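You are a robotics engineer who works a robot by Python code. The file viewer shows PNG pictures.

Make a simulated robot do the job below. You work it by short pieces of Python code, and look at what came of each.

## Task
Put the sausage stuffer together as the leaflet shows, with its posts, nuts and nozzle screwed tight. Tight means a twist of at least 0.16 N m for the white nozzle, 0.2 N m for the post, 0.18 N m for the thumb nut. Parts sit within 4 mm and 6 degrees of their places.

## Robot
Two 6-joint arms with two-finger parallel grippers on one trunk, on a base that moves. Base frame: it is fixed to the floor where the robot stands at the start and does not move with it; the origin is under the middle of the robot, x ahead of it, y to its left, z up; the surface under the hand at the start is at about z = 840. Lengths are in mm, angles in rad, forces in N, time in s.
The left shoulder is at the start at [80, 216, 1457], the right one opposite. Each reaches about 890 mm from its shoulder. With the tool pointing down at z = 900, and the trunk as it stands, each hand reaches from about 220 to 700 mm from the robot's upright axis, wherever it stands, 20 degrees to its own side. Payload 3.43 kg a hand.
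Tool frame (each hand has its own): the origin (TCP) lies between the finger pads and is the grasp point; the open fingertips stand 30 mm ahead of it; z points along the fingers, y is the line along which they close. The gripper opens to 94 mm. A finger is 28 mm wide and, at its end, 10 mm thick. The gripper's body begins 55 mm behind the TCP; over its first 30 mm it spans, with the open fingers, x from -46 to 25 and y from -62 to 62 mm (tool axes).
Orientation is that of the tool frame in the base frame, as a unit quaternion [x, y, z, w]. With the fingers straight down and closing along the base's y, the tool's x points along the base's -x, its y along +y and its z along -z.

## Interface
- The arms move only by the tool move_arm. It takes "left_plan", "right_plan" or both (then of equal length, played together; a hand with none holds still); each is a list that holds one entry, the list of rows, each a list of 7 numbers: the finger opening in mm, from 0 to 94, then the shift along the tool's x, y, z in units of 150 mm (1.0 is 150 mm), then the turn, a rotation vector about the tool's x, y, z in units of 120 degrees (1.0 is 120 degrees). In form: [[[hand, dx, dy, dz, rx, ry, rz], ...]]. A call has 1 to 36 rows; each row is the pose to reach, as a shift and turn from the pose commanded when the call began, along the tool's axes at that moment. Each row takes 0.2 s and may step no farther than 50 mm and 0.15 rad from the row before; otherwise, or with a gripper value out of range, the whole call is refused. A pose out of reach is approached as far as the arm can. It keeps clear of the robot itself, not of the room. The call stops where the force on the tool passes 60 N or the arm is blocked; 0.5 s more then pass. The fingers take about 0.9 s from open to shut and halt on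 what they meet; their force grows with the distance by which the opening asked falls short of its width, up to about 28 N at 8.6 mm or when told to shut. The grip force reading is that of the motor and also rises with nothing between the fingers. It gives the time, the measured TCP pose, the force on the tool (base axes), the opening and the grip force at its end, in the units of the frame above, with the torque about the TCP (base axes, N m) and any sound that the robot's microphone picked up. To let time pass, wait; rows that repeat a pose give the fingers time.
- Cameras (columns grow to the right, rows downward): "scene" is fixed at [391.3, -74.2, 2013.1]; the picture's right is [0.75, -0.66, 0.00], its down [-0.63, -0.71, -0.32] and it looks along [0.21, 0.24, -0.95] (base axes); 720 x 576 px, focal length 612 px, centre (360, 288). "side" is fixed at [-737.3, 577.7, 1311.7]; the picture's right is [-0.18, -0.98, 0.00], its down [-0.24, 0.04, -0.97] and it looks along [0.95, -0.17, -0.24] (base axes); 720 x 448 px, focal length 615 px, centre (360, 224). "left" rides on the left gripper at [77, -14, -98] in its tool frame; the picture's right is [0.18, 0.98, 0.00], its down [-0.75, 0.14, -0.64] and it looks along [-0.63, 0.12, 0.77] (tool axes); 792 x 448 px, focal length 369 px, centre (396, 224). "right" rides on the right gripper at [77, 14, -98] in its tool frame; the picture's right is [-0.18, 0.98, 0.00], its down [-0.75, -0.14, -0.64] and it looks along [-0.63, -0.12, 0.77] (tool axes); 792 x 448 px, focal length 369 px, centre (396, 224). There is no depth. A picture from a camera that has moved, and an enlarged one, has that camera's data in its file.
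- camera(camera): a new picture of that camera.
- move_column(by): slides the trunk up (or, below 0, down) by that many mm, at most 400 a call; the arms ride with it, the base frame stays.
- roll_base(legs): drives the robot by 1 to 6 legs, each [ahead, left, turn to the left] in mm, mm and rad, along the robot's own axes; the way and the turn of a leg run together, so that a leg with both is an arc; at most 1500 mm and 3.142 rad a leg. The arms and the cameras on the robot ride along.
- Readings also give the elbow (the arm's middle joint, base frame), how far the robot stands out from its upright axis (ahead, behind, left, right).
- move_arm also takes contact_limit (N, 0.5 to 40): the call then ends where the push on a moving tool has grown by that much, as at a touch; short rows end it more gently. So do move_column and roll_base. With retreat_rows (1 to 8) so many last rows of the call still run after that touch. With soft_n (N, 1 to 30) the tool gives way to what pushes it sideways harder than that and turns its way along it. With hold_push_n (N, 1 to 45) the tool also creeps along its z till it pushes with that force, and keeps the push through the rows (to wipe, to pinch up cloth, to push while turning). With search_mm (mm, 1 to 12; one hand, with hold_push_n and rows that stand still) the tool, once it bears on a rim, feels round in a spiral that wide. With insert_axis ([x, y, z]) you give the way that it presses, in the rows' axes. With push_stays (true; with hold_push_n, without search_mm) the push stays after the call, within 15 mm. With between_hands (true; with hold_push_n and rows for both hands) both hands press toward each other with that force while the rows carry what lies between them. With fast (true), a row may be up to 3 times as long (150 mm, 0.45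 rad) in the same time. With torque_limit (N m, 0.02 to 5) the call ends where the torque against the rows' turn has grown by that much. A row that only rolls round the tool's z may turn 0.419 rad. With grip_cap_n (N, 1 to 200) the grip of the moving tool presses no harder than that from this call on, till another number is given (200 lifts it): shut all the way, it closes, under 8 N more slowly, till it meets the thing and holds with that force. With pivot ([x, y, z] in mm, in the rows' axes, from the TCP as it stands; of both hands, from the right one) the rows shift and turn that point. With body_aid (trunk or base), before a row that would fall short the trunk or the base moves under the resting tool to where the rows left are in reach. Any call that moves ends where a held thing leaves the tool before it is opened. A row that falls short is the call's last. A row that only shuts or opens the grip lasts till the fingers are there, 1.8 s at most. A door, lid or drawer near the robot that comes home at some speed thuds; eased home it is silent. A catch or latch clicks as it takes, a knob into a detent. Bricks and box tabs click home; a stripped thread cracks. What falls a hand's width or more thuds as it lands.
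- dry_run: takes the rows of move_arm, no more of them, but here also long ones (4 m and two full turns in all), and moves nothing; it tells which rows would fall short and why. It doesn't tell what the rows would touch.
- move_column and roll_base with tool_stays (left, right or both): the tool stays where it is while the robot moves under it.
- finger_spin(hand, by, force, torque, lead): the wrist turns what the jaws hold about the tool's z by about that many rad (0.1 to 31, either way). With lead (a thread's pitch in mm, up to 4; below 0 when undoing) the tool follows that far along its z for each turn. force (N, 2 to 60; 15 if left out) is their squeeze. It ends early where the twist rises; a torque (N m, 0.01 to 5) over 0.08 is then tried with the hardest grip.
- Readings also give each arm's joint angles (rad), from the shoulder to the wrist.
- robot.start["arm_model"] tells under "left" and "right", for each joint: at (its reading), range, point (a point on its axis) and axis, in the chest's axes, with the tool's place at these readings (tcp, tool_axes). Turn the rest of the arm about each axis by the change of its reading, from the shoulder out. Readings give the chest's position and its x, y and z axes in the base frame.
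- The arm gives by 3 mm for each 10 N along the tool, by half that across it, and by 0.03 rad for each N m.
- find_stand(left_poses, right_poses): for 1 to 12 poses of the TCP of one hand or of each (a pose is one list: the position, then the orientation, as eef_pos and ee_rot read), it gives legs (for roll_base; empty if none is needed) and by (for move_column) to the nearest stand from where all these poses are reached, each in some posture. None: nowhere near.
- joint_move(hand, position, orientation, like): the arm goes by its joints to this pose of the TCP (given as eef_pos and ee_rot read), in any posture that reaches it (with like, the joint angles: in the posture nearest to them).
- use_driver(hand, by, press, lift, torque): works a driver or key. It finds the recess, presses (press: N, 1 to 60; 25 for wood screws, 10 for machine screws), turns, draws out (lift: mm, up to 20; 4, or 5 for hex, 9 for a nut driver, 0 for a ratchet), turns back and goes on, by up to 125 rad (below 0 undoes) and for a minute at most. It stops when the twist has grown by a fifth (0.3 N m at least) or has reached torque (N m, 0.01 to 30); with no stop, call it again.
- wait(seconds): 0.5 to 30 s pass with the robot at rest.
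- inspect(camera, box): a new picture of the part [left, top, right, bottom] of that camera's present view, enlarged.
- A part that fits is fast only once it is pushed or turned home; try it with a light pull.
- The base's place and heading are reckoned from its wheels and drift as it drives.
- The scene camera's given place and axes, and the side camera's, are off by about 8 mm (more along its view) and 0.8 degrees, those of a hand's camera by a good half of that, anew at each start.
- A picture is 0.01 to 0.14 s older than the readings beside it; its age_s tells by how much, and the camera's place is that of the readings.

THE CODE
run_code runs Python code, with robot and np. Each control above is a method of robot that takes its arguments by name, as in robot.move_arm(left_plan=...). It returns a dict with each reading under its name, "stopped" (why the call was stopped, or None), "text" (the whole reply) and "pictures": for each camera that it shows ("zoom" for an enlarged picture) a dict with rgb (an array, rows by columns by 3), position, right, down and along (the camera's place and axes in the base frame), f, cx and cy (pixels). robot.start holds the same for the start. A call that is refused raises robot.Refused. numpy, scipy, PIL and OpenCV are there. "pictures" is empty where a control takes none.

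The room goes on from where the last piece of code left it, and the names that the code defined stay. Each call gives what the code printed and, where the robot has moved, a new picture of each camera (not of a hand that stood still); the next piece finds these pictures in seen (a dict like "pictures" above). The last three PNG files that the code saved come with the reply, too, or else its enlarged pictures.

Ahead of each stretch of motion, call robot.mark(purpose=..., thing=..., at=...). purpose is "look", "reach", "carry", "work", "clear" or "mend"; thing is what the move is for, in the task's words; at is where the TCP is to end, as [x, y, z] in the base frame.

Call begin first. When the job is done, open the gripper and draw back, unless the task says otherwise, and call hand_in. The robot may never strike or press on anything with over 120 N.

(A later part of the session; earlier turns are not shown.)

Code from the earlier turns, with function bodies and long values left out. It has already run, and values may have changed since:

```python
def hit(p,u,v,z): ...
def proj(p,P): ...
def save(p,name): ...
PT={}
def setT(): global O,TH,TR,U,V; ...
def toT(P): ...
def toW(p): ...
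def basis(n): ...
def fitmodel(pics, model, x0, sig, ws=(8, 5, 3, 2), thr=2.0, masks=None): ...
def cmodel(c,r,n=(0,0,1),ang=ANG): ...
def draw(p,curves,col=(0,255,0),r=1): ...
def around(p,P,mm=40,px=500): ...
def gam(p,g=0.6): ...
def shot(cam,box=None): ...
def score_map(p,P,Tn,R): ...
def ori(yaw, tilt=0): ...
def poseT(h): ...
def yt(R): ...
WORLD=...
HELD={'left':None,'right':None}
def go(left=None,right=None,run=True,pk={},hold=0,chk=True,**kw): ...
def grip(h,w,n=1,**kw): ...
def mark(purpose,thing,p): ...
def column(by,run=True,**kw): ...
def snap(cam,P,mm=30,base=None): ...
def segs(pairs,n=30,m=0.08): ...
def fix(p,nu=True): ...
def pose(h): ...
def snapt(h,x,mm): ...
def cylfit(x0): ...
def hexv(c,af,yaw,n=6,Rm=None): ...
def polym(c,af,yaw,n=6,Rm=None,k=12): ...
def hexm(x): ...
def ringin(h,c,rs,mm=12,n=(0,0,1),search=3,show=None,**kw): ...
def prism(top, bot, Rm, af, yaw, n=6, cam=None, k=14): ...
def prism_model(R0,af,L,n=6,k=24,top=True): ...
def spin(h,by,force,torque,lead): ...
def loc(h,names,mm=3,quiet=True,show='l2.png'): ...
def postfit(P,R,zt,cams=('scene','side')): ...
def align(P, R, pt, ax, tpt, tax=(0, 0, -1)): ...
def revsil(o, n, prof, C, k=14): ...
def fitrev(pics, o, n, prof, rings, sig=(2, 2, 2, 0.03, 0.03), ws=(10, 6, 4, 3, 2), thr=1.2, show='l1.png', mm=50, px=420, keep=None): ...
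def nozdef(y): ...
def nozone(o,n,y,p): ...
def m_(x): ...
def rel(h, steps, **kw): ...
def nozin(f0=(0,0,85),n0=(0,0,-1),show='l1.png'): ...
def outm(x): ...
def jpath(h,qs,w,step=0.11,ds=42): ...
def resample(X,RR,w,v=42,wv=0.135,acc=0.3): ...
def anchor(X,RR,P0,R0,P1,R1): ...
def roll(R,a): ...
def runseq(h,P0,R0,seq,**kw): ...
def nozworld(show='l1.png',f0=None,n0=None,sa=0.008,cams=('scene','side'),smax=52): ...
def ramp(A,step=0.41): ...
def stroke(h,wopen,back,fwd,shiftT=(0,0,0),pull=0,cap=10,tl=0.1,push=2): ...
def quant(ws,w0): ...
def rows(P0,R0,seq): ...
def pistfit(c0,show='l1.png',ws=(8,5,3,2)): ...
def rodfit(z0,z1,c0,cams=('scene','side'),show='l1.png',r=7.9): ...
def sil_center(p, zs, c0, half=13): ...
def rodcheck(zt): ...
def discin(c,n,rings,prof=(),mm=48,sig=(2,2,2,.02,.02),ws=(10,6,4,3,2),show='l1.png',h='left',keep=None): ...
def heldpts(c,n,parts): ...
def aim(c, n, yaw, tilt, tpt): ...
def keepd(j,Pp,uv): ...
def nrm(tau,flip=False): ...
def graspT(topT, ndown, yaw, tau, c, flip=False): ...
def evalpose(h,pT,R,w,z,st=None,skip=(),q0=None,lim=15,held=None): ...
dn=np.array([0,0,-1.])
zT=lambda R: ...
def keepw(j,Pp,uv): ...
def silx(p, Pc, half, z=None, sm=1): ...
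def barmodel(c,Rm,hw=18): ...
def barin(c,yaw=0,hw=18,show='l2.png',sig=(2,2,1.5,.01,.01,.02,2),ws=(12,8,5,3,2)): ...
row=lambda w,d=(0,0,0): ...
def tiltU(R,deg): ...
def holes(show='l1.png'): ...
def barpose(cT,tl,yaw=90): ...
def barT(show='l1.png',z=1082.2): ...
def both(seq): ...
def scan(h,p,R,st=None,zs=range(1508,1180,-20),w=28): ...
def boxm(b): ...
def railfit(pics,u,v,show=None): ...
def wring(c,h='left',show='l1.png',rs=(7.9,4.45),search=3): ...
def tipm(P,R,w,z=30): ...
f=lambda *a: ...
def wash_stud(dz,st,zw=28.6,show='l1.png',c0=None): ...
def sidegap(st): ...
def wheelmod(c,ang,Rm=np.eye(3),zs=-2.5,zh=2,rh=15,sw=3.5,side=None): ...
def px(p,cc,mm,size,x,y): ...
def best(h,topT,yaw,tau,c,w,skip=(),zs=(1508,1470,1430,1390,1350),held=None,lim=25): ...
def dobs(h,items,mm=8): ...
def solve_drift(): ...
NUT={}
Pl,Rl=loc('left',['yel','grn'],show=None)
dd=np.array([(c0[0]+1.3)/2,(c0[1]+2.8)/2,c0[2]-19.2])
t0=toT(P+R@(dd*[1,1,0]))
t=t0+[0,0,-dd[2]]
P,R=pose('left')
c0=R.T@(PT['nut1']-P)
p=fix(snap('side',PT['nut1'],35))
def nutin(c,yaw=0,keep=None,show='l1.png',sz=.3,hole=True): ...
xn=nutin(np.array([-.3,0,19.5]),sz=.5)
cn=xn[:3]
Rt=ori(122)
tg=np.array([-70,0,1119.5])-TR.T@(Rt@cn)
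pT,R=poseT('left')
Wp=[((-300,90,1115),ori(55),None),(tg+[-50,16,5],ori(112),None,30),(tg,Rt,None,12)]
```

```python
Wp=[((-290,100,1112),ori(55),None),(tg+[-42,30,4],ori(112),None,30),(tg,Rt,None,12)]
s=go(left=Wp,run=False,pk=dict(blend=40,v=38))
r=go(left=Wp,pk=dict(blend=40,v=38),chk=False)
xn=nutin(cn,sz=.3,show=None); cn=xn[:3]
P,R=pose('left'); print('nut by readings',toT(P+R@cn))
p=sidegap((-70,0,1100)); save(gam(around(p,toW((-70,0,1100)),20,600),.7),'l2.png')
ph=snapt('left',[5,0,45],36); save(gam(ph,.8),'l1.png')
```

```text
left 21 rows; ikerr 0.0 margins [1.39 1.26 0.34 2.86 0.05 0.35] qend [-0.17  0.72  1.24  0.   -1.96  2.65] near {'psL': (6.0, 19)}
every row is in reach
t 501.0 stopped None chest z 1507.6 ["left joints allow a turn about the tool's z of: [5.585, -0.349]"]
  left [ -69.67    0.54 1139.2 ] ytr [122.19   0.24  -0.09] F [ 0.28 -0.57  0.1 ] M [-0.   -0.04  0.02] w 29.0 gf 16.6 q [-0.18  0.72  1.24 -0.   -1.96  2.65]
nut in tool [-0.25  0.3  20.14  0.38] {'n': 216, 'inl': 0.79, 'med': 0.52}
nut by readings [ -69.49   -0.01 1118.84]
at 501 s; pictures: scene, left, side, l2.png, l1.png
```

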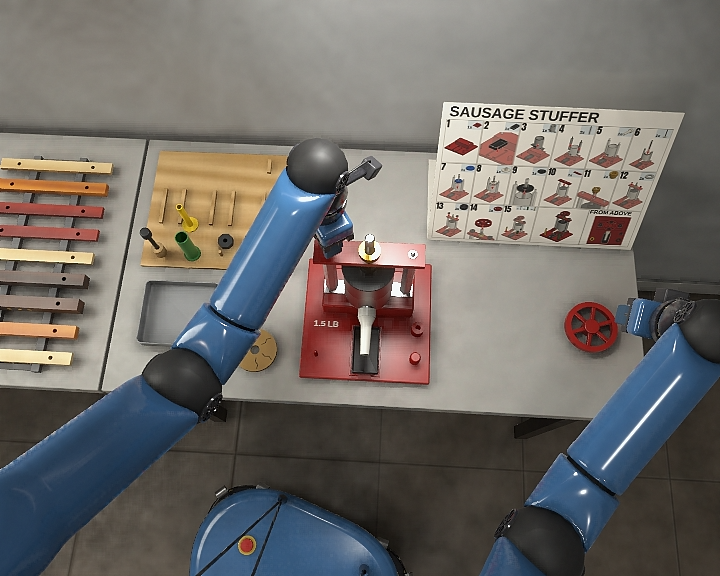

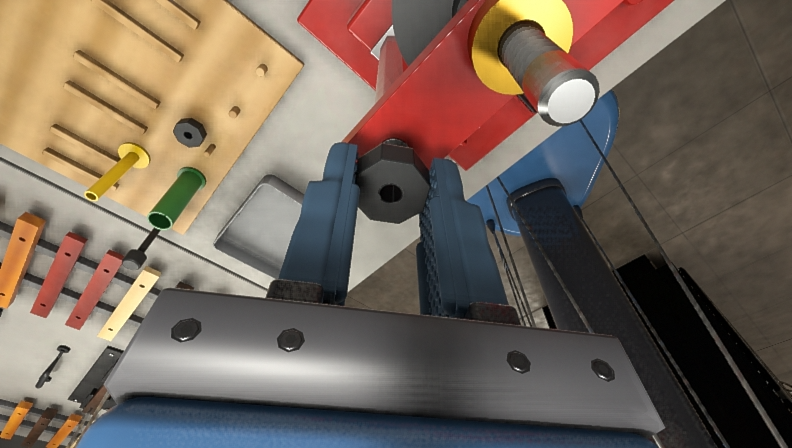

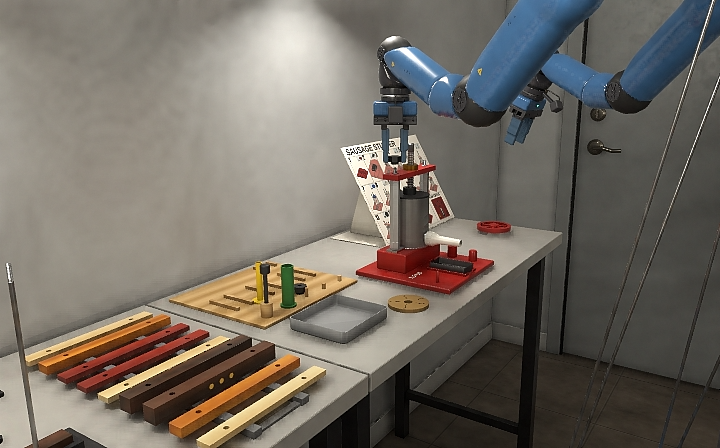

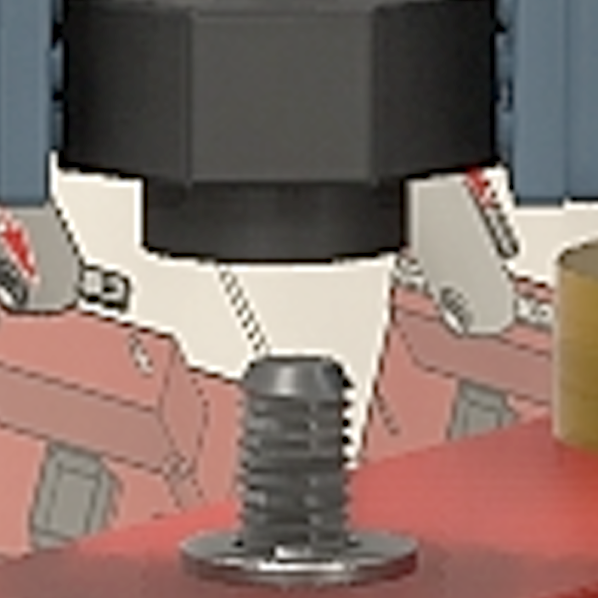

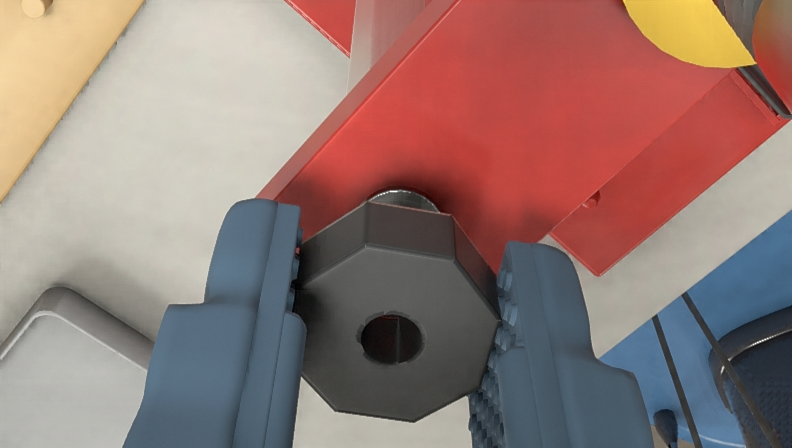

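```python
def washer_edge(z,st,show='l1.png'):
    P,R=pose('left'); s0=R.T@(toW(st)-P); ph=snapt('left',[8,0,z-6],14)
    a,b=basis(np.array([0,0,1.])); d=ph['position']-np.array([0,0,z]); PH0=np.arctan2(d@b,d@a)
    mod=lambda x: cmodel(np.array([x[0],x[1],z]),8.0,(0,0,1),np.linspace(-.85,.85,50)+PH0)
    s,q=score_map(ph,*mod(s0),40); uv=proj(ph,np.r_[s0[:2],z])+s; s1=hit(ph,*uv,z)
    x,i=fitmodel([ph],mod,s1[:2],(2,2),(4,3,2),1.0); print('washer in tool',x,'pred',s0,i)
    save(draw(gam(ph,.8),[mod(x)[0]],r=.8),show); return x
xw=washer_edge(57.5,(-70,0,1083.4))
Pl,Rl=loc('left',['nut2','yel','grn','rod'],show=None); print('stud by landmarks',Rl.T@(toW((-70,0,1096))-Pl))
```

```text
washer in tool [-3.27  2.  ] pred [-0.5   0.06 55.59] {'n': 50, 'inl': 0.98, 'med': 0.2}
loc ['nut2', 'yel', 'grn', 'rod'] err mm [ 0.1 -0.1 -0.   0.  -0.   0.1 -0.   0. ] -> [ -68.51    2.78 1139.37] [122.06   0.23  -0.09]
stud by landmarks [-2.57  1.64 43.38]
at 501 s; pictures: l1.png
```

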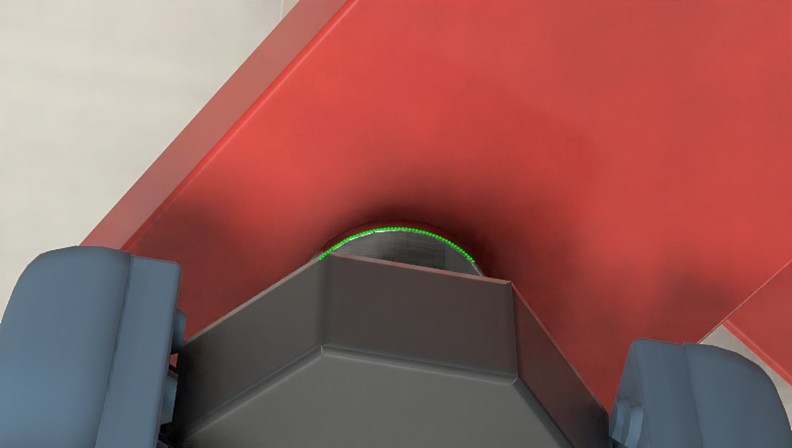

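```python
def nutside(c,yaw,show='l2.png',h=12,H=18,sigz=2):
    p=fix(snap('side',c-[0,0,12],26))
    def m(x):
        o=c+TR@np.array([x[0],x[1],x[2]]); top=hexv(o,29.3,yaw,8); bot=top-[0,0,h+x[3]]; fv=[((top[i]+top[(i+1)%8])/2-o)@(p['position']-o)>0 for i in range(8)]
        S=[(top[i],top[(i+1)%8]) for i in range(8) if abs(np.cross(top[(i+1)%8]-top[i],(p['position']-o)/np.linalg.norm(p['position']-o))[2])>4]+[(bot[i],bot[(i+1)%8]) for i in range(8) if fv[i] and abs(np.cross(top[(i+1)%8]-top[i],(p['position']-o)/np.linalg.norm(p['position']-o))[2])>4]
        a,b=basis(dn); d=p['position']-o; ph=np.arctan2(d@b,d@a)
        M=[segs(S,10,.1),cmodel(o-[0,0,H+x[4]],8.9,dn,ph+np.linspace(-1.3,1.3,30)),revsil(o,dn,[[(h+2,8.9),(H-1,8.9)]],p['position'])]
        return np.vstack([q[0] for q in M]),np.vstack([q[1] for q in M])
    x,i=fitmodel([p],m,np.zeros(5),(1.5,1.5,sigz,1,1),(14,8,5,3,2),.8); print('nut top',toT(c)+x[:3],'knob',h+x[3],'height',H+x[4],i)
    if show: save(draw(gam(around(p,c-[0,0,12],24,600),.7),[m(x)[0]],r=.8),show)
    return x
x=nutside(Pl+Rl@np.array([1,0.1,18.2]),122+0.5)
```

```text
nut top [ -67.87    3.08 1121.11] knob 11.759805199465022 height 17.96498086169954 {'n': 148, 'inl': 0.96, 'med': 0.28}
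at 501 s; pictures: l2.png
```

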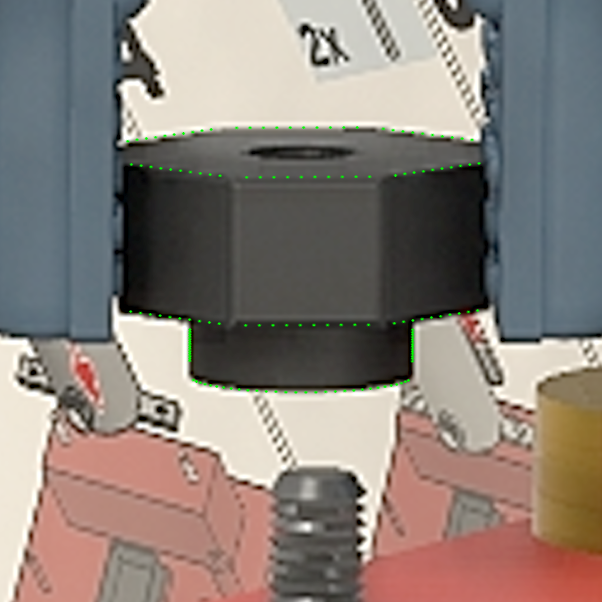

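```python
cn=np.array([1.0,0.1,18.25])
pT,R=poseT('left'); t=pT+[-2.0,-2.9,-4]
r=go(left=[(t,None,None,2.5)],chk=False)
Pl,Rl=loc('left',['nut2','yel','grn','rod'],show=None); print('nut by landmarks',toT(Pl+Rl@cn))
x=nutside(Pl+Rl@cn,122.5)
```

```text
t 501.9 stopped None chest z 1507.6 ["left joints allow a turn about the tool's z of: [5.585, -0.349]"]
  left [ -70.26   -1.43 1135.7 ] ytr [122.07   0.24  -0.09] F [0.57 0.42 0.6 ] M [0.   0.   0.01] w 29.0 gf 16.4 q [-0.17  0.7   1.25 -0.   -1.95  2.65]
loc ['nut2', 'yel', 'grn', 'rod'] err mm [ 0.2 -0.1 -0.1 -0.  -0.1  0.1 -0.   0. ] -> [ -70.87    0.39 1134.12] [122.     0.2   -0.17]
nut by landmarks [ -70.05    0.85 1115.87]
nut top [ -70.18    1.23 1116.64] knob 11.875855289341821 height 17.96613390127061 {'n': 148, 'inl': 0.93, 'med': 0.19}
at 502 s; pictures: scene, left, side, l2.png
```

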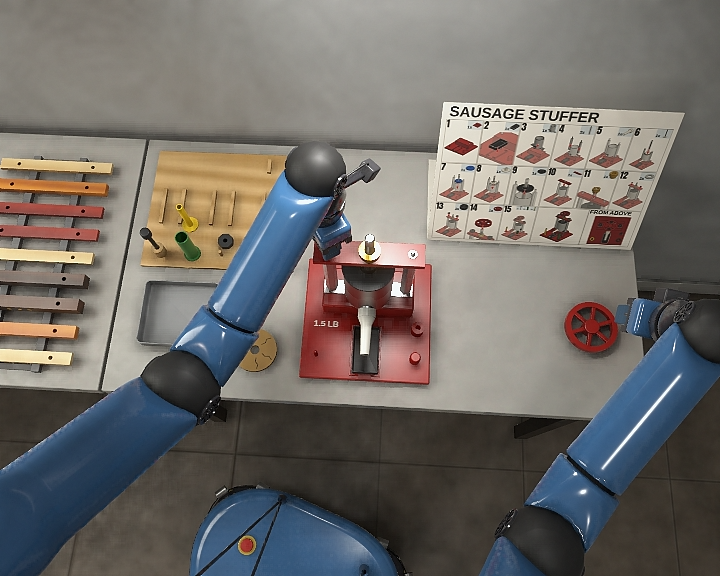

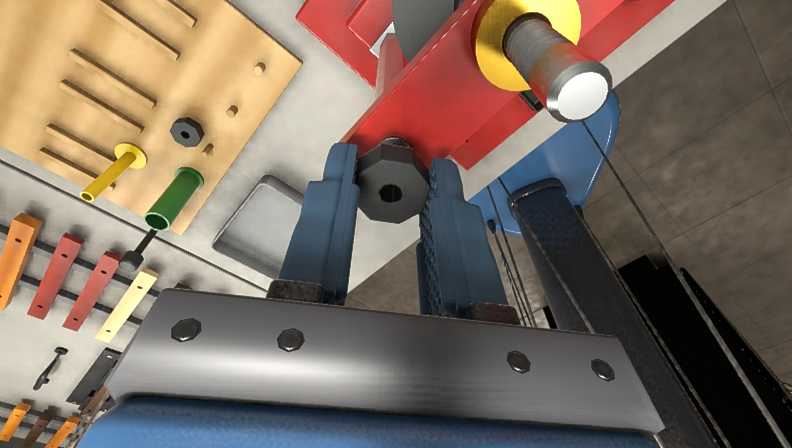

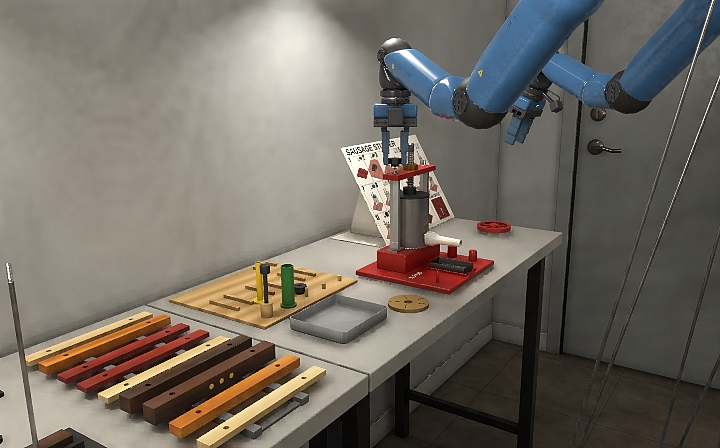

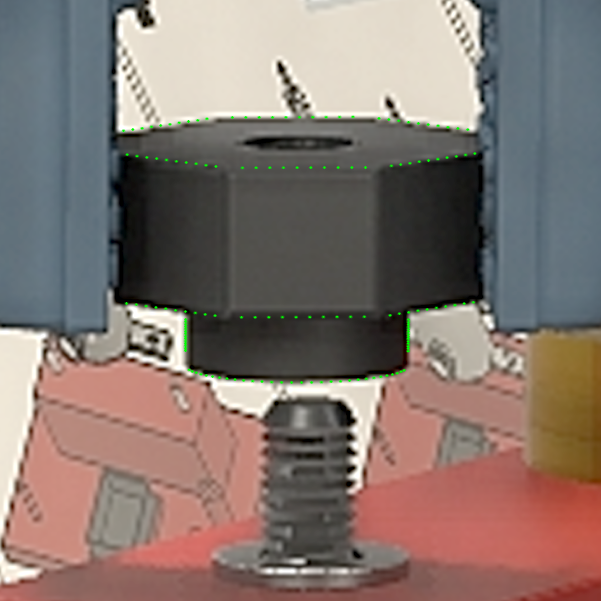

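```python
pT,R=poseT('left'); t0=pT+[0.3,-0.9,0]; t=t0+[0,0,-9]
mark('carry','thumb nut',t)
r=go(left=[(t0+[0,0,-0.8],None,None,1),(t,None,None,1.2)],chk=False,contact_limit=4)
Pl,Rl=loc('left',['nut2','yel','grn','rod'],show=None); print('nut by landmarks',toT(Pl+Rl@cn))
x=nutside(Pl+Rl@cn,122.5)
```

```text
t 504.0 stopped stopped in row 8 (left hand): the force on the tool changed by as much as was asked; the commanded pose now lies on the row's line, as far along as the tool got chest z 1507.6 ["left joints allow a turn about the tool's z of: [5.585, -0.349]", "stopped in row 8 (left hand): the force on the tool changed by as much as was asked; the commanded pose now lies on the row's line, as far along as the tool got"]
  left [ -69.21   -2.08 1132.8 ] ytr [122.07   0.24  -0.09] F [-0.14 -0.14  1.  ] M [0.   0.03 0.01] w 29.0 gf 16.7 q [-0.18  0.7   1.24 -0.   -1.95  2.65]
loc ['nut2', 'yel', 'grn', 'rod'] err mm [ 0.2 -0.1 -0.1 -0.  -0.1  0.1 -0.  -0. ] -> [ -69.4    -0.7  1131.82] [121.98   0.27  -0.08]
nut by landmarks [ -68.58   -0.28 1113.57]
nut top [ -68.57   -0.04 1113.86] knob 11.73642805039815 height 18.018817228834155 {'n': 148, 'inl': 0.95, 'med': 0.17}
at 504 s; pictures: scene, side, l2.png
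```

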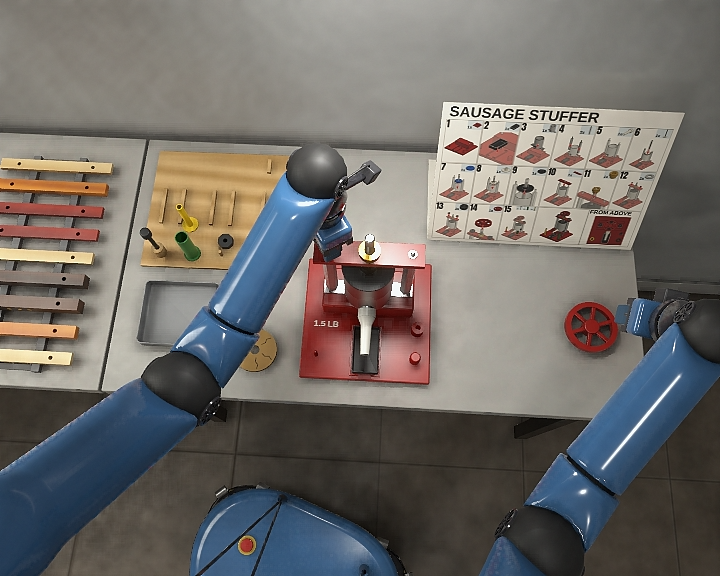

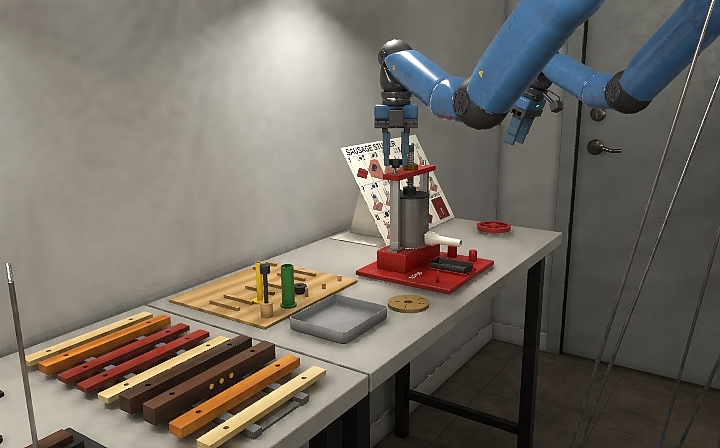

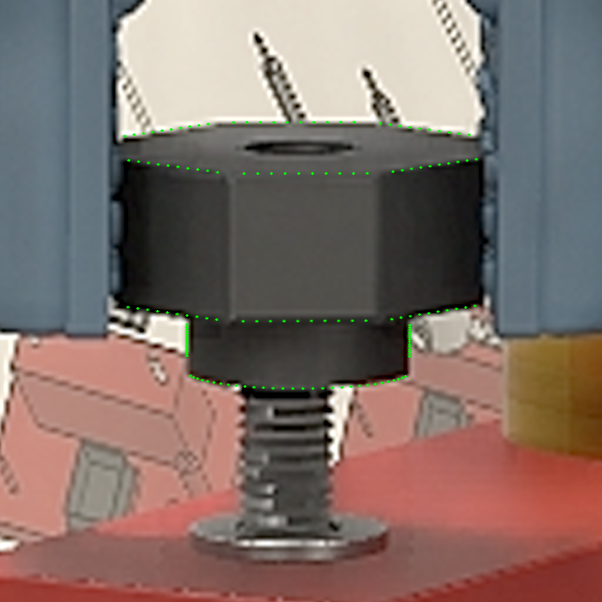

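```python
P,R=pose('left'); d=R.T@(TR@np.array([-1.3,0.1,0]))
r=rel('left',[(15,*(d*.5),0,0,0)]+[(15,*d,0,0,0)]*5,hold_push_n=3)
Pl,Rl=loc('left',['nut2','yel','grn','rod'],show=None); print('nut by landmarks',toT(Pl+Rl@cn))
x=nutside(Pl+Rl@cn,122.5)
```

```text
t 505.5 stopped None chest z 1507.6 ["left joints allow a turn about the tool's z of: [5.585, -0.349]"]
  left [ -71.69   -2.4  1127.6 ] ytr [122.07   0.24  -0.09] F [ 0.63 -0.36  1.2 ] M [-0.01  0.01 -0.01] w 29.0 gf 16.2 q [-0.17  0.7   1.23 -0.   -1.94  2.65]
loc ['nut2', 'yel', 'grn', 'rod'] err mm [ 0.2 -0.1 -0.1 -0.  -0.1  0.1 -0.  -0. ] -> [ -70.81   -0.1  1126.86] [121.99   0.23  -0.14]
nut by landmarks [ -70.      0.34 1108.61]
nut top [ -70.05    0.5  1111.77] knob 14.434856239430408 height 20.614526049687825 {'n': 139, 'inl': 0.72, 'med': 0.7}
at 505 s; pictures: scene, left, side, l2.png
```

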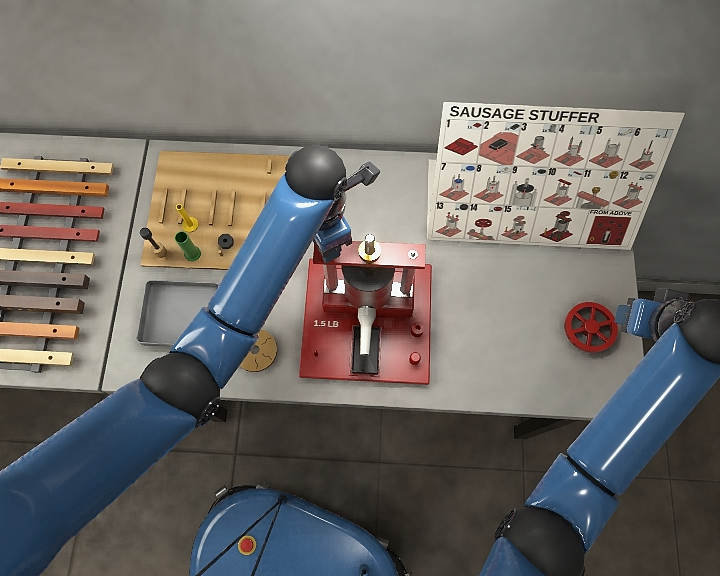

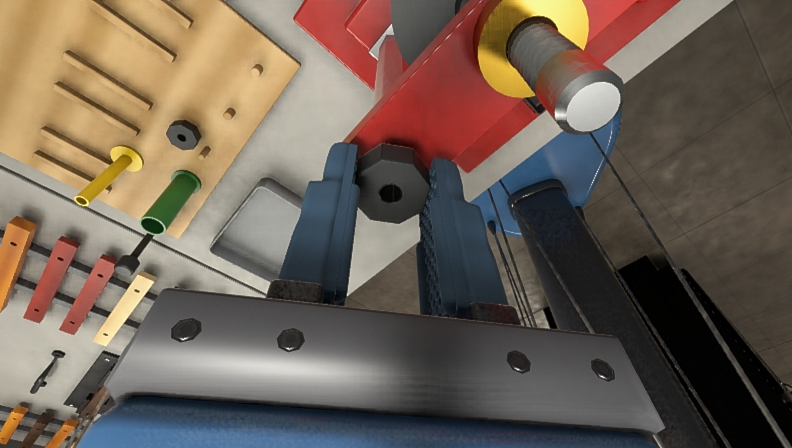

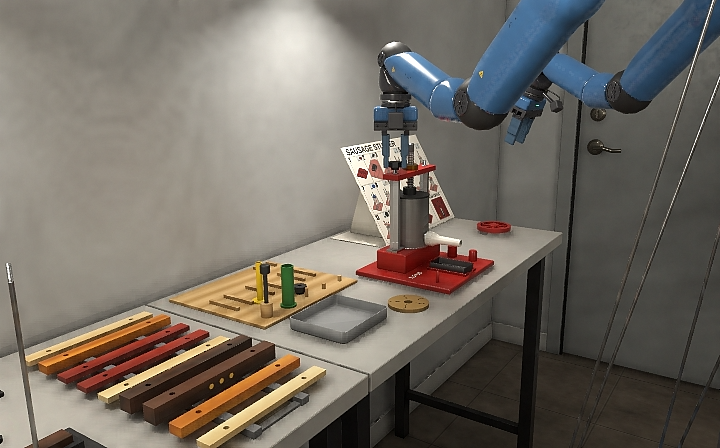

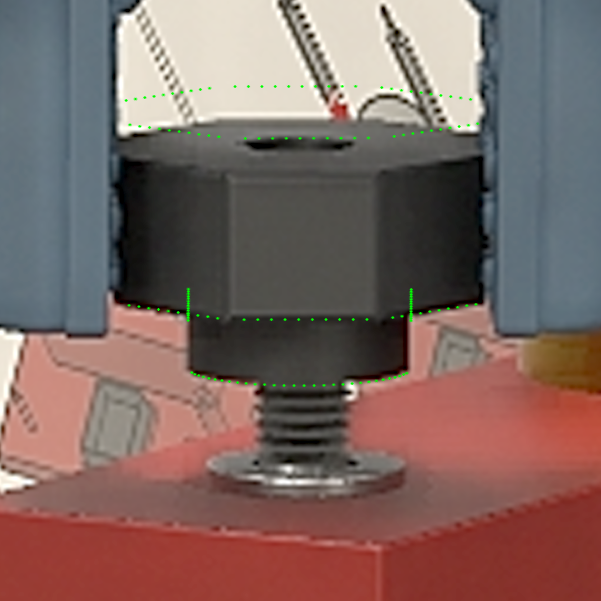

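```python
mark('work','thumb nut',(-70,0,1120))
z0=poseT('left')[0][2]
try:
    r=rel('left',[(15,0,0,0,0,0,a) for a in ramp(5.3)],torque_limit=0.1,hold_push_n=3,pivot=[0.9,0.1,0])
except robot.Refused as e:
    print('refused',e)
    r=rel('left',[(15,0,0,0,0,0,a) for a in ramp(4.9,0.145)],torque_limit=0.1,hold_push_n=3,pivot=[0.9,0.1,0])
pT,R=poseT('left'); print(pT,z0-pT[2],yt(R))
p=sidegap((-70,0,1096)); save(gam(around(p,toW((-70,0,1096)),24,600),.7),'l2.png')
```

```text
t 509.5 stopped None chest z 1508.9 ["left joints allow a turn about the tool's z of: [0.349, -5.585]"]
  left [ -70.43   -3.27 1124.4 ] ytr [178.28   0.19   0.17] F [ 1.39 -2.56  2.  ] M [0.   0.   0.06] w 29.0 gf 16.2 q [-0.17  0.7   1.23  0.   -1.93 -2.65]
[ -69.47   -3.38 1123.59] 3.275205796389855 [178.28   0.19   0.1 ]
at 509 s; pictures: scene, left, side, l2.png
```

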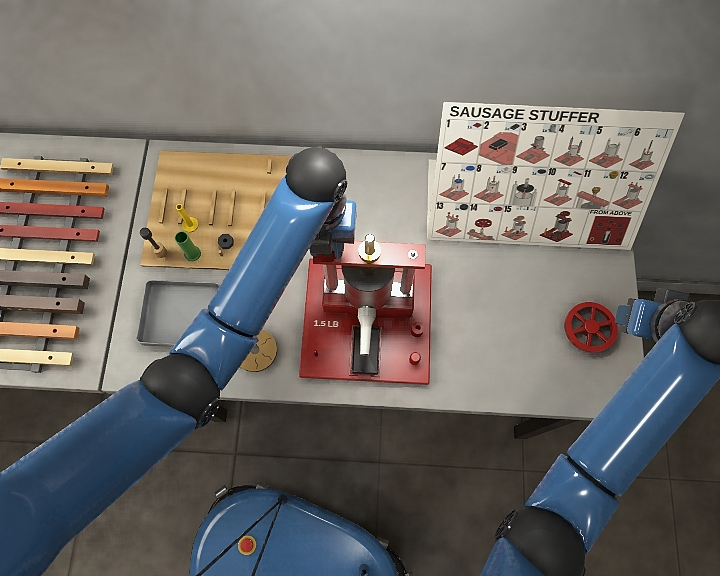

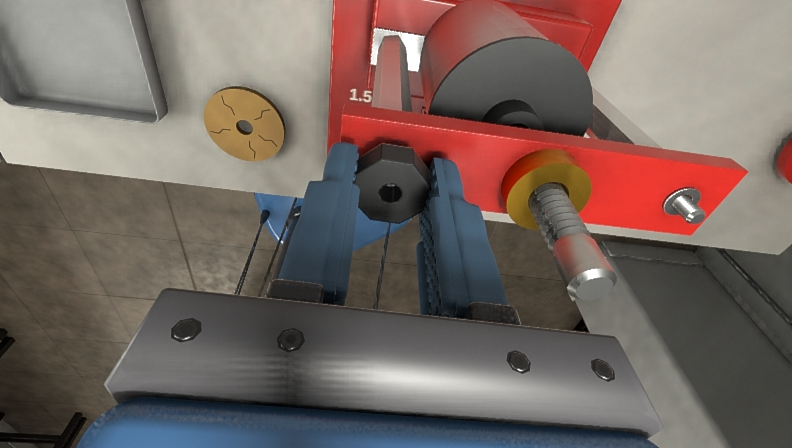

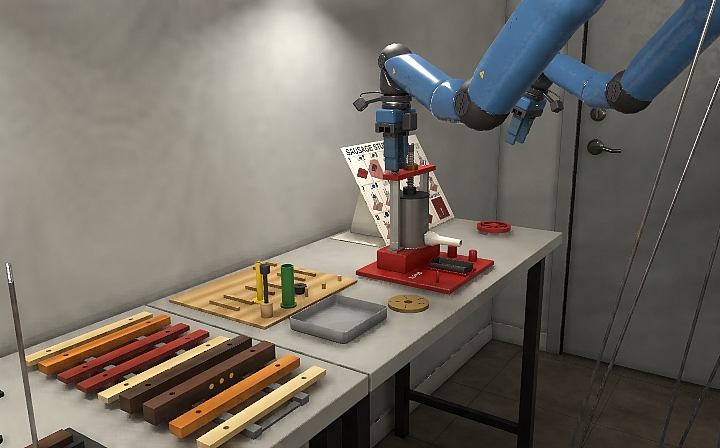

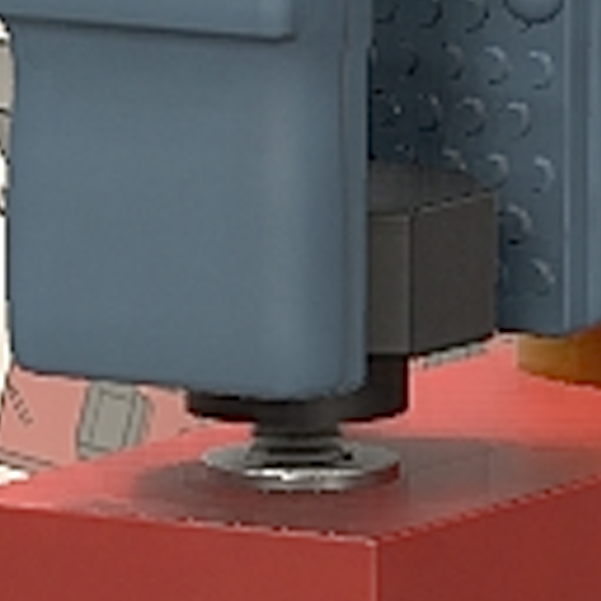

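```python
P,R=pose('left'); xn=nutin(np.array([1.0,0.1,18.25]),sz=.03,show=None); f=R.T@np.array(r['left_contact_force']); print(f)
d=np.array([xn[0]+0.12*f[0],xn[1]+0.12*f[1],0]); print(d)
r=rel('left',[(37,0,0,0,0,0,0),(37,*d,0,0,0)])
r=spin('left',31,12,0.27,1.25); print(r['text'][:400])
p=sidegap((-70,0,1092)); save(gam(around(p,toW((-70,0,1092)),24,600),.7),'l2.png')
```

```text
nut in tool [ 0.11  0.2  19.66  0.2 ] {'n': 211, 'inl': 0.74, 'med': 0.55}
[-2.52  1.47 -1.99]
[-0.19  0.38  0.  ]
t 510.4 stopped None chest z 1509.3 ["left joints allow a turn about the tool's z of: [0.349, -5.585]"]
  left [ -71.68   -1.83 1122.8 ] ytr [178.43   0.21  -0.09] F [-0.21  0.07 -0.3 ] M [0. 0. 0.] w 36.8 gf 0.0 q [-0.17  0.69  1.23  0.   -1.93 -2.65]
t 571.2 stopped None chest z 1509.3 ['fingers rolled: 15.708', 'strokes: 6']
  left [ -69.92   -1.93 1121.1 ] ytr [178.18  -0.11  -0.57] F [ 0.01  1.41 -0.4 ] M [-0.01  0.02  0.  ] w 45.0 gf 0.0 q [-0.18  0.69  1.22 -0.01 -1.92 -2.65]
t: 571.2
left_eef_pos: [598.6, 248.7, 1121.1]
left_ee_rot: [0.927, 0.375, -0.001, -0.005]
left_contact_force: [1.0, 1.0, -0.4]
left_mean force: [-0.04, 0.06, -0.3]
left_moment: [0.01, 0.02, 0.0]
left_grip_width: 45.0
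left_grip_force: 0.0
left_joint angles: [-0.178, 0.695, 0.0, 1.223, -0.009, -1.922, -2.649]
left_elbow: [301.1, 160.8, 1255.0]
right_eef_pos: [869.1, -163.9, 1140.7]
right_ee_rot: [-0
at 571 s; pictures: scene, left, side, l2.png
```

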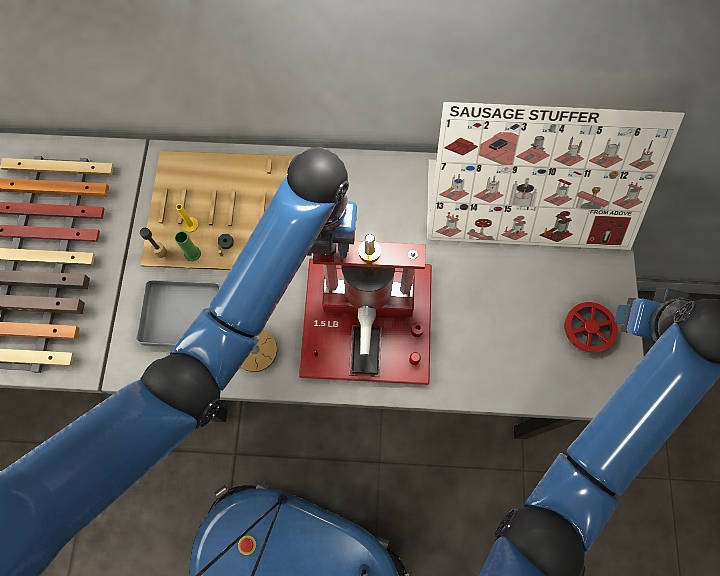

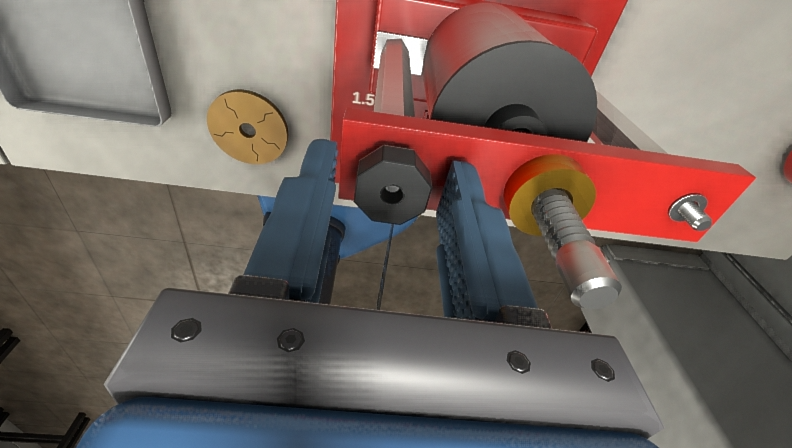

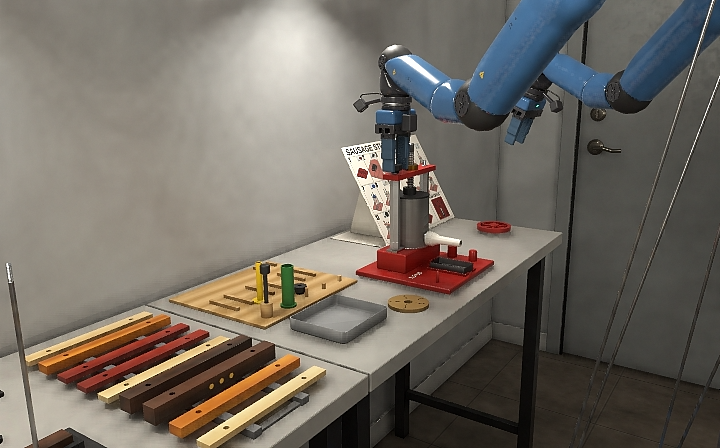

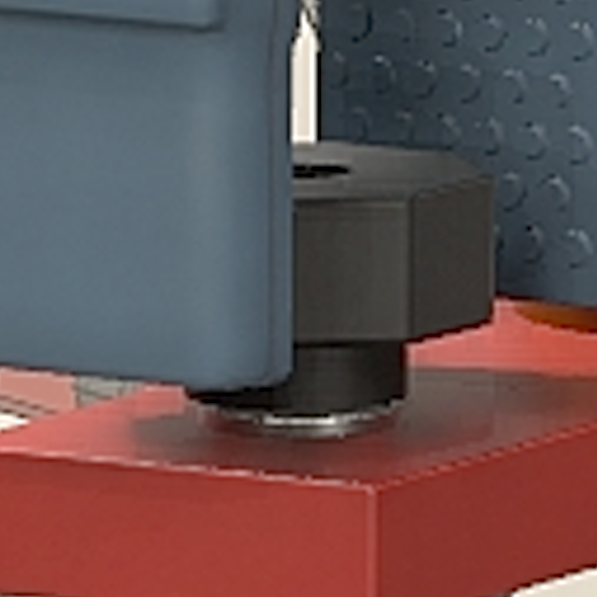

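```python
r=spin('left',16,12,0.27,1.25); print(r['text'][-500:])
p=sidegap((-70,0,1092)); save(gam(around(p,toW((-70,0,1092)),24,600),.7),'l2.png')
```

```text
t 605.4 stopped the twist at the wrist rose to the torque asked for chest z 1509.3 ['fingers rolled: 4.765', 'strokes: 4', 'stopped: the twist at the wrist rose to the torque asked for']
  left [ -70.61   -1.35 1120.2 ] ytr [-52.3    0.1    0.24] F [ 0.42 -0.15  0.8 ] M [ 0.01 -0.01  0.  ] w 44.8 gf 0.0 q [-0.17  0.69  1.22 -0.   -1.91 -0.39]
right_grip_width: 39.7
right_grip_force: 0.1
right_joint angles: [0.295, 0.73, 0.0, 1.18, 0.157, -1.587, -0.433]
right_elbow: [504.2, -255.1, 1263.2]
trunk travel left (down, up): [-840.0, 0.0]
robot x, y, heading: [69.5, -138.1, 0.451]
stands out: [734.0, 363.0, 379.0, 434.0]
chest position: [70.5, -136.5, 1509.3]
chest axes: [[0.8998, 0.4364, -0.0004], [-0.4364, 0.8998, 0.0001], [0.0004, 0.0001, 1.0]]
fingers rolled: 4.765
strokes: 4
stopped: the twist at the wrist rose to the torque asked for
at 605 s; pictures: scene, left, side, l2.png
```

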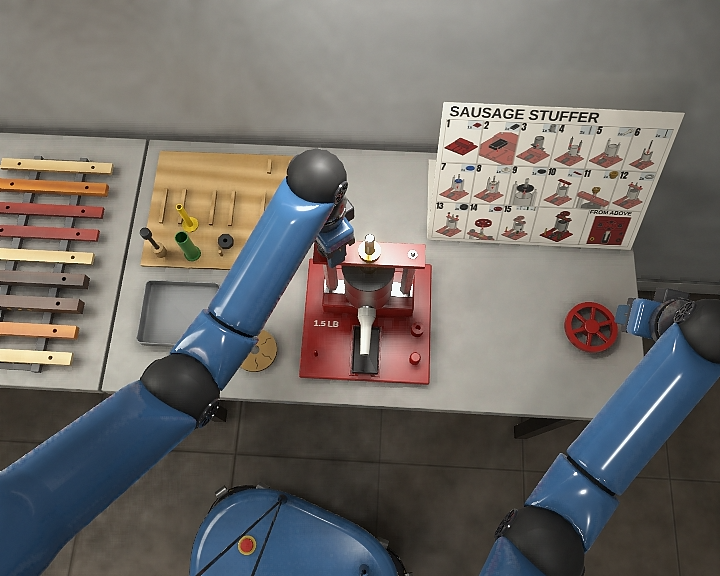

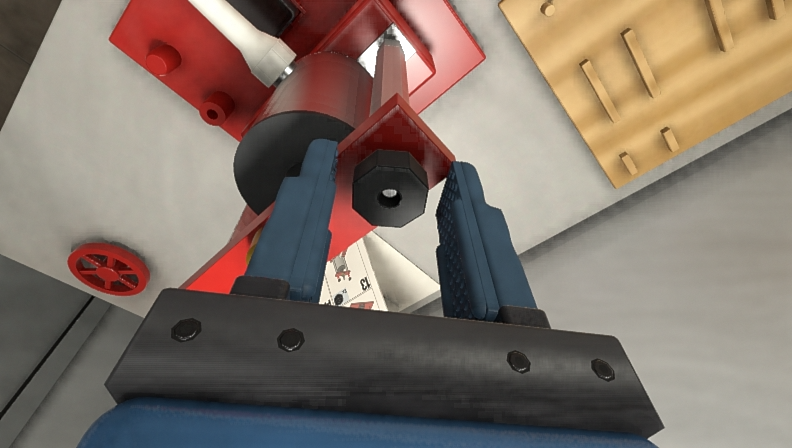

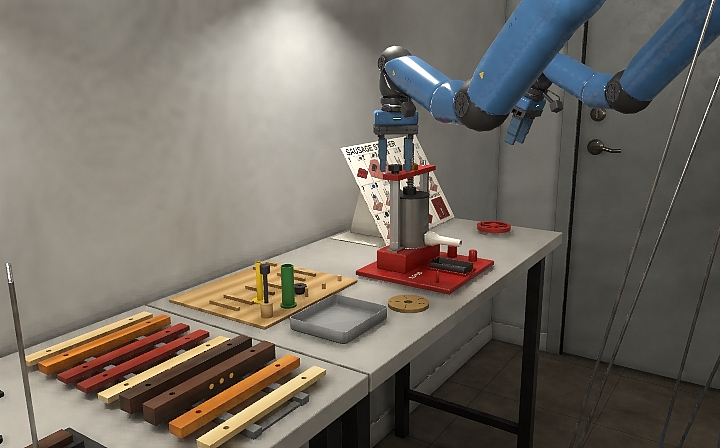

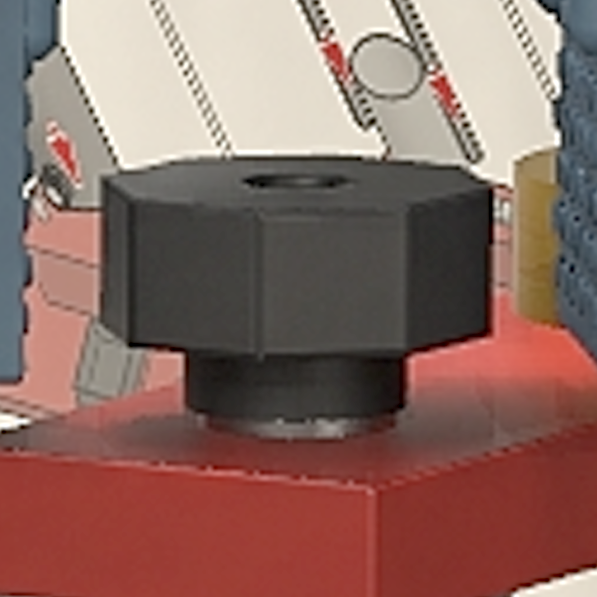

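```python
HELD['left']=None; WORLD['nutL']=('c',-70,0,16,1082,1101.5); WORLD['wpeg']=('c',-306,74.5,3.5,845,866)
pT,R=poseT('left'); DZ=-119; preN=np.r_[toT(PT['nut2'])[:2],904]; RN=ori(NUT['nut2'])
print(evalpose('left',preN-[0,0,21],RN,42,1509.3+DZ,lim=30))
Wp=[(pT+[0,0,19],None,None,12),((-135,32,1137),ori(-42),None),((-255,85,1100),ori(-10),42),(preN-[0,0,DZ],RN,42)]
s=go(left=Wp,run=False,pk=dict(blend=30))
```

```text
(np.float64(0.0), np.float64(0.34), array([ 0.25,  0.83,  0.59,  0.  , -1.42,  0.15]), {'table': 14.7, 'board': 8.0, 'grn': 7.3, 'grnf': 20.4, 'yel': 28.1, 'wpeg': 12.7, 'nut2': 4.0, 'peg1': 22.5, 'rail2': 26.9, 'rail3': 27.2})
left 13 rows; ikerr 0.0 margins [1.61 1.37 0.46 2.86 0.05 2.61] qend [ 0.25  0.8   0.71  0.   -1.51  0.15] near {'bar': (13.3, 0), 'nutL': (5.7, 0), 'psL': (12.2, 2)}
every row is in reach
at 605 s; pictures: scene, side
```

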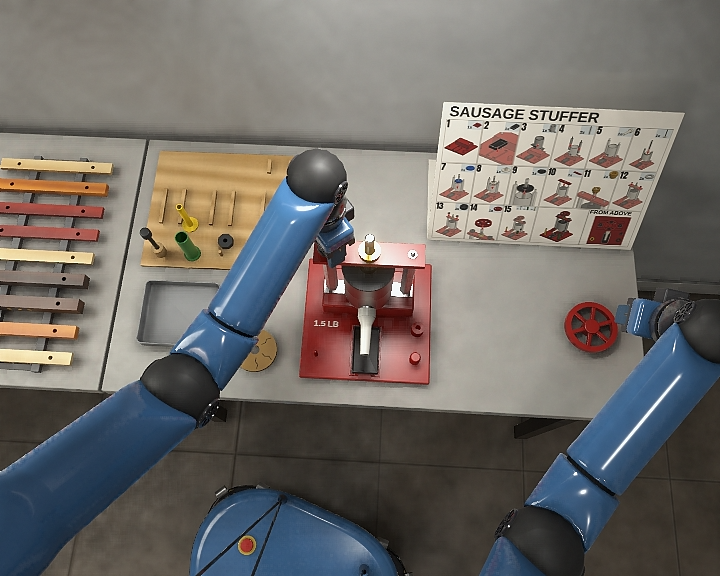

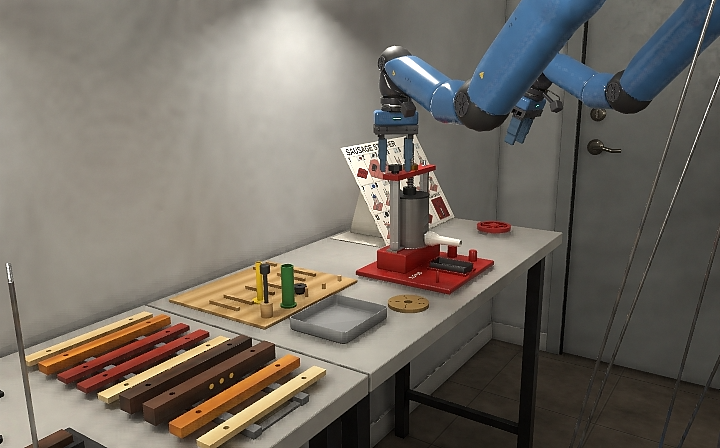

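```python
Wp[0]=(pT+[0,0,21],None,None,12); Wp[1]=((-135,36,1139),ori(-42),None)
mark('reach','thumb nut',preN)
r=go(left=Wp,pk=dict(blend=30),chk=False)
r=column(DZ)
Pl,Rl=loc('left',['nut2','yel','grn'],show=None); c0=Rl.T@(PT['nut2']-Pl); print('nut in tool',c0)
def nutin(c,yaw=0,keep=None,show='l1.png',sz=.3,hole=True,af=29.2):
    p=snapt('left',c,24); z=c[2]
    def m(x):
        o=np.array([x[0],x[1],z]); M=[polym(o,x[2],x[3],8,np.eye(3))]+([cmodel(o,4.45*x[2]/29.3)] if hole else []); return np.vstack([q[0] for q in M]),np.vstack([q[1] for q in M])
    x,i=fitmodel([p],m,np.r_[c[:2],af,yaw],[2,2,.5,5],ws=(14,8,5,3,2),thr=.8,masks=[keep]); print('nut in tool',x[:2],z,'af',x[2].round(2),'yaw',x[3].round(1),i)
    if show: save(draw(gam(p),[m(x)[0]],r=.8),show)
    return np.r_[x[:2],z]
c1=nutin(c0)
```

```text
t 608.5 stopped None chest z 1509.3 ["left joints allow a turn about the tool's z of: [3.142, -2.793]"]
  left [-297.14   99.77 1023.1 ] ytr [ 3.67 -0.3  -0.11] F [ 0.35 -0.78  0.  ] M [0.01 0.01 0.01] w 41.9 gf 0.1 q [ 0.25  0.8   0.71  0.   -1.52  0.16]
left 6 rows; ikerr 0.0 margins [1.62 1.36 0.45 2.86 0.5  2.84] qend [ 0.25  0.8   0.7   0.   -1.51  0.16] near {'wpeg': (13.0, 5), 'nut2': (9.3, 5)}
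right 6 rows; ikerr 0.0 margins [1.57 1.43 0.92 2.71 0.43 2.57] qend [ 0.29  0.73  1.17  0.16 -1.58 -0.43] near {}
t 610.5 stopped None chest z 1389.6 []
  left [-296.77  100.54  902.9 ] ytr [ 3.56 -0.15 -0.06] F [ 0.42 -0.29  0.7 ] M [-0.01  0.02 -0.01] w 41.9 gf 0.0 q [ 0.25  0.8   0.72  0.   -1.52  0.16]
  right [ 411.74 -109.14 1023.3 ] ytr [-10.46  20.49   0.12] F [-0.42  0.   -0.4 ] M [ 0.04 -0.    0.01] w 39.7 gf 0.1 q [ 0.29  0.73  1.18  0.16 -1.59 -0.43]
loc ['nut2', 'grn'] err mm [ 0.1 -0.1 -0.   0.1] -> [-296.86  100.95  903.33] [ 3.64 -0.11 -0.08]
nut in tool [ 0.79  1.63 39.56]
nut in tool [0.68 1.63] 39.56451426130276 af 29.48 yaw 0.2 {'n': 216, 'inl': 0.53, 'med': 0.95}
at 610 s; pictures: scene, right, left, side, l1.png
```

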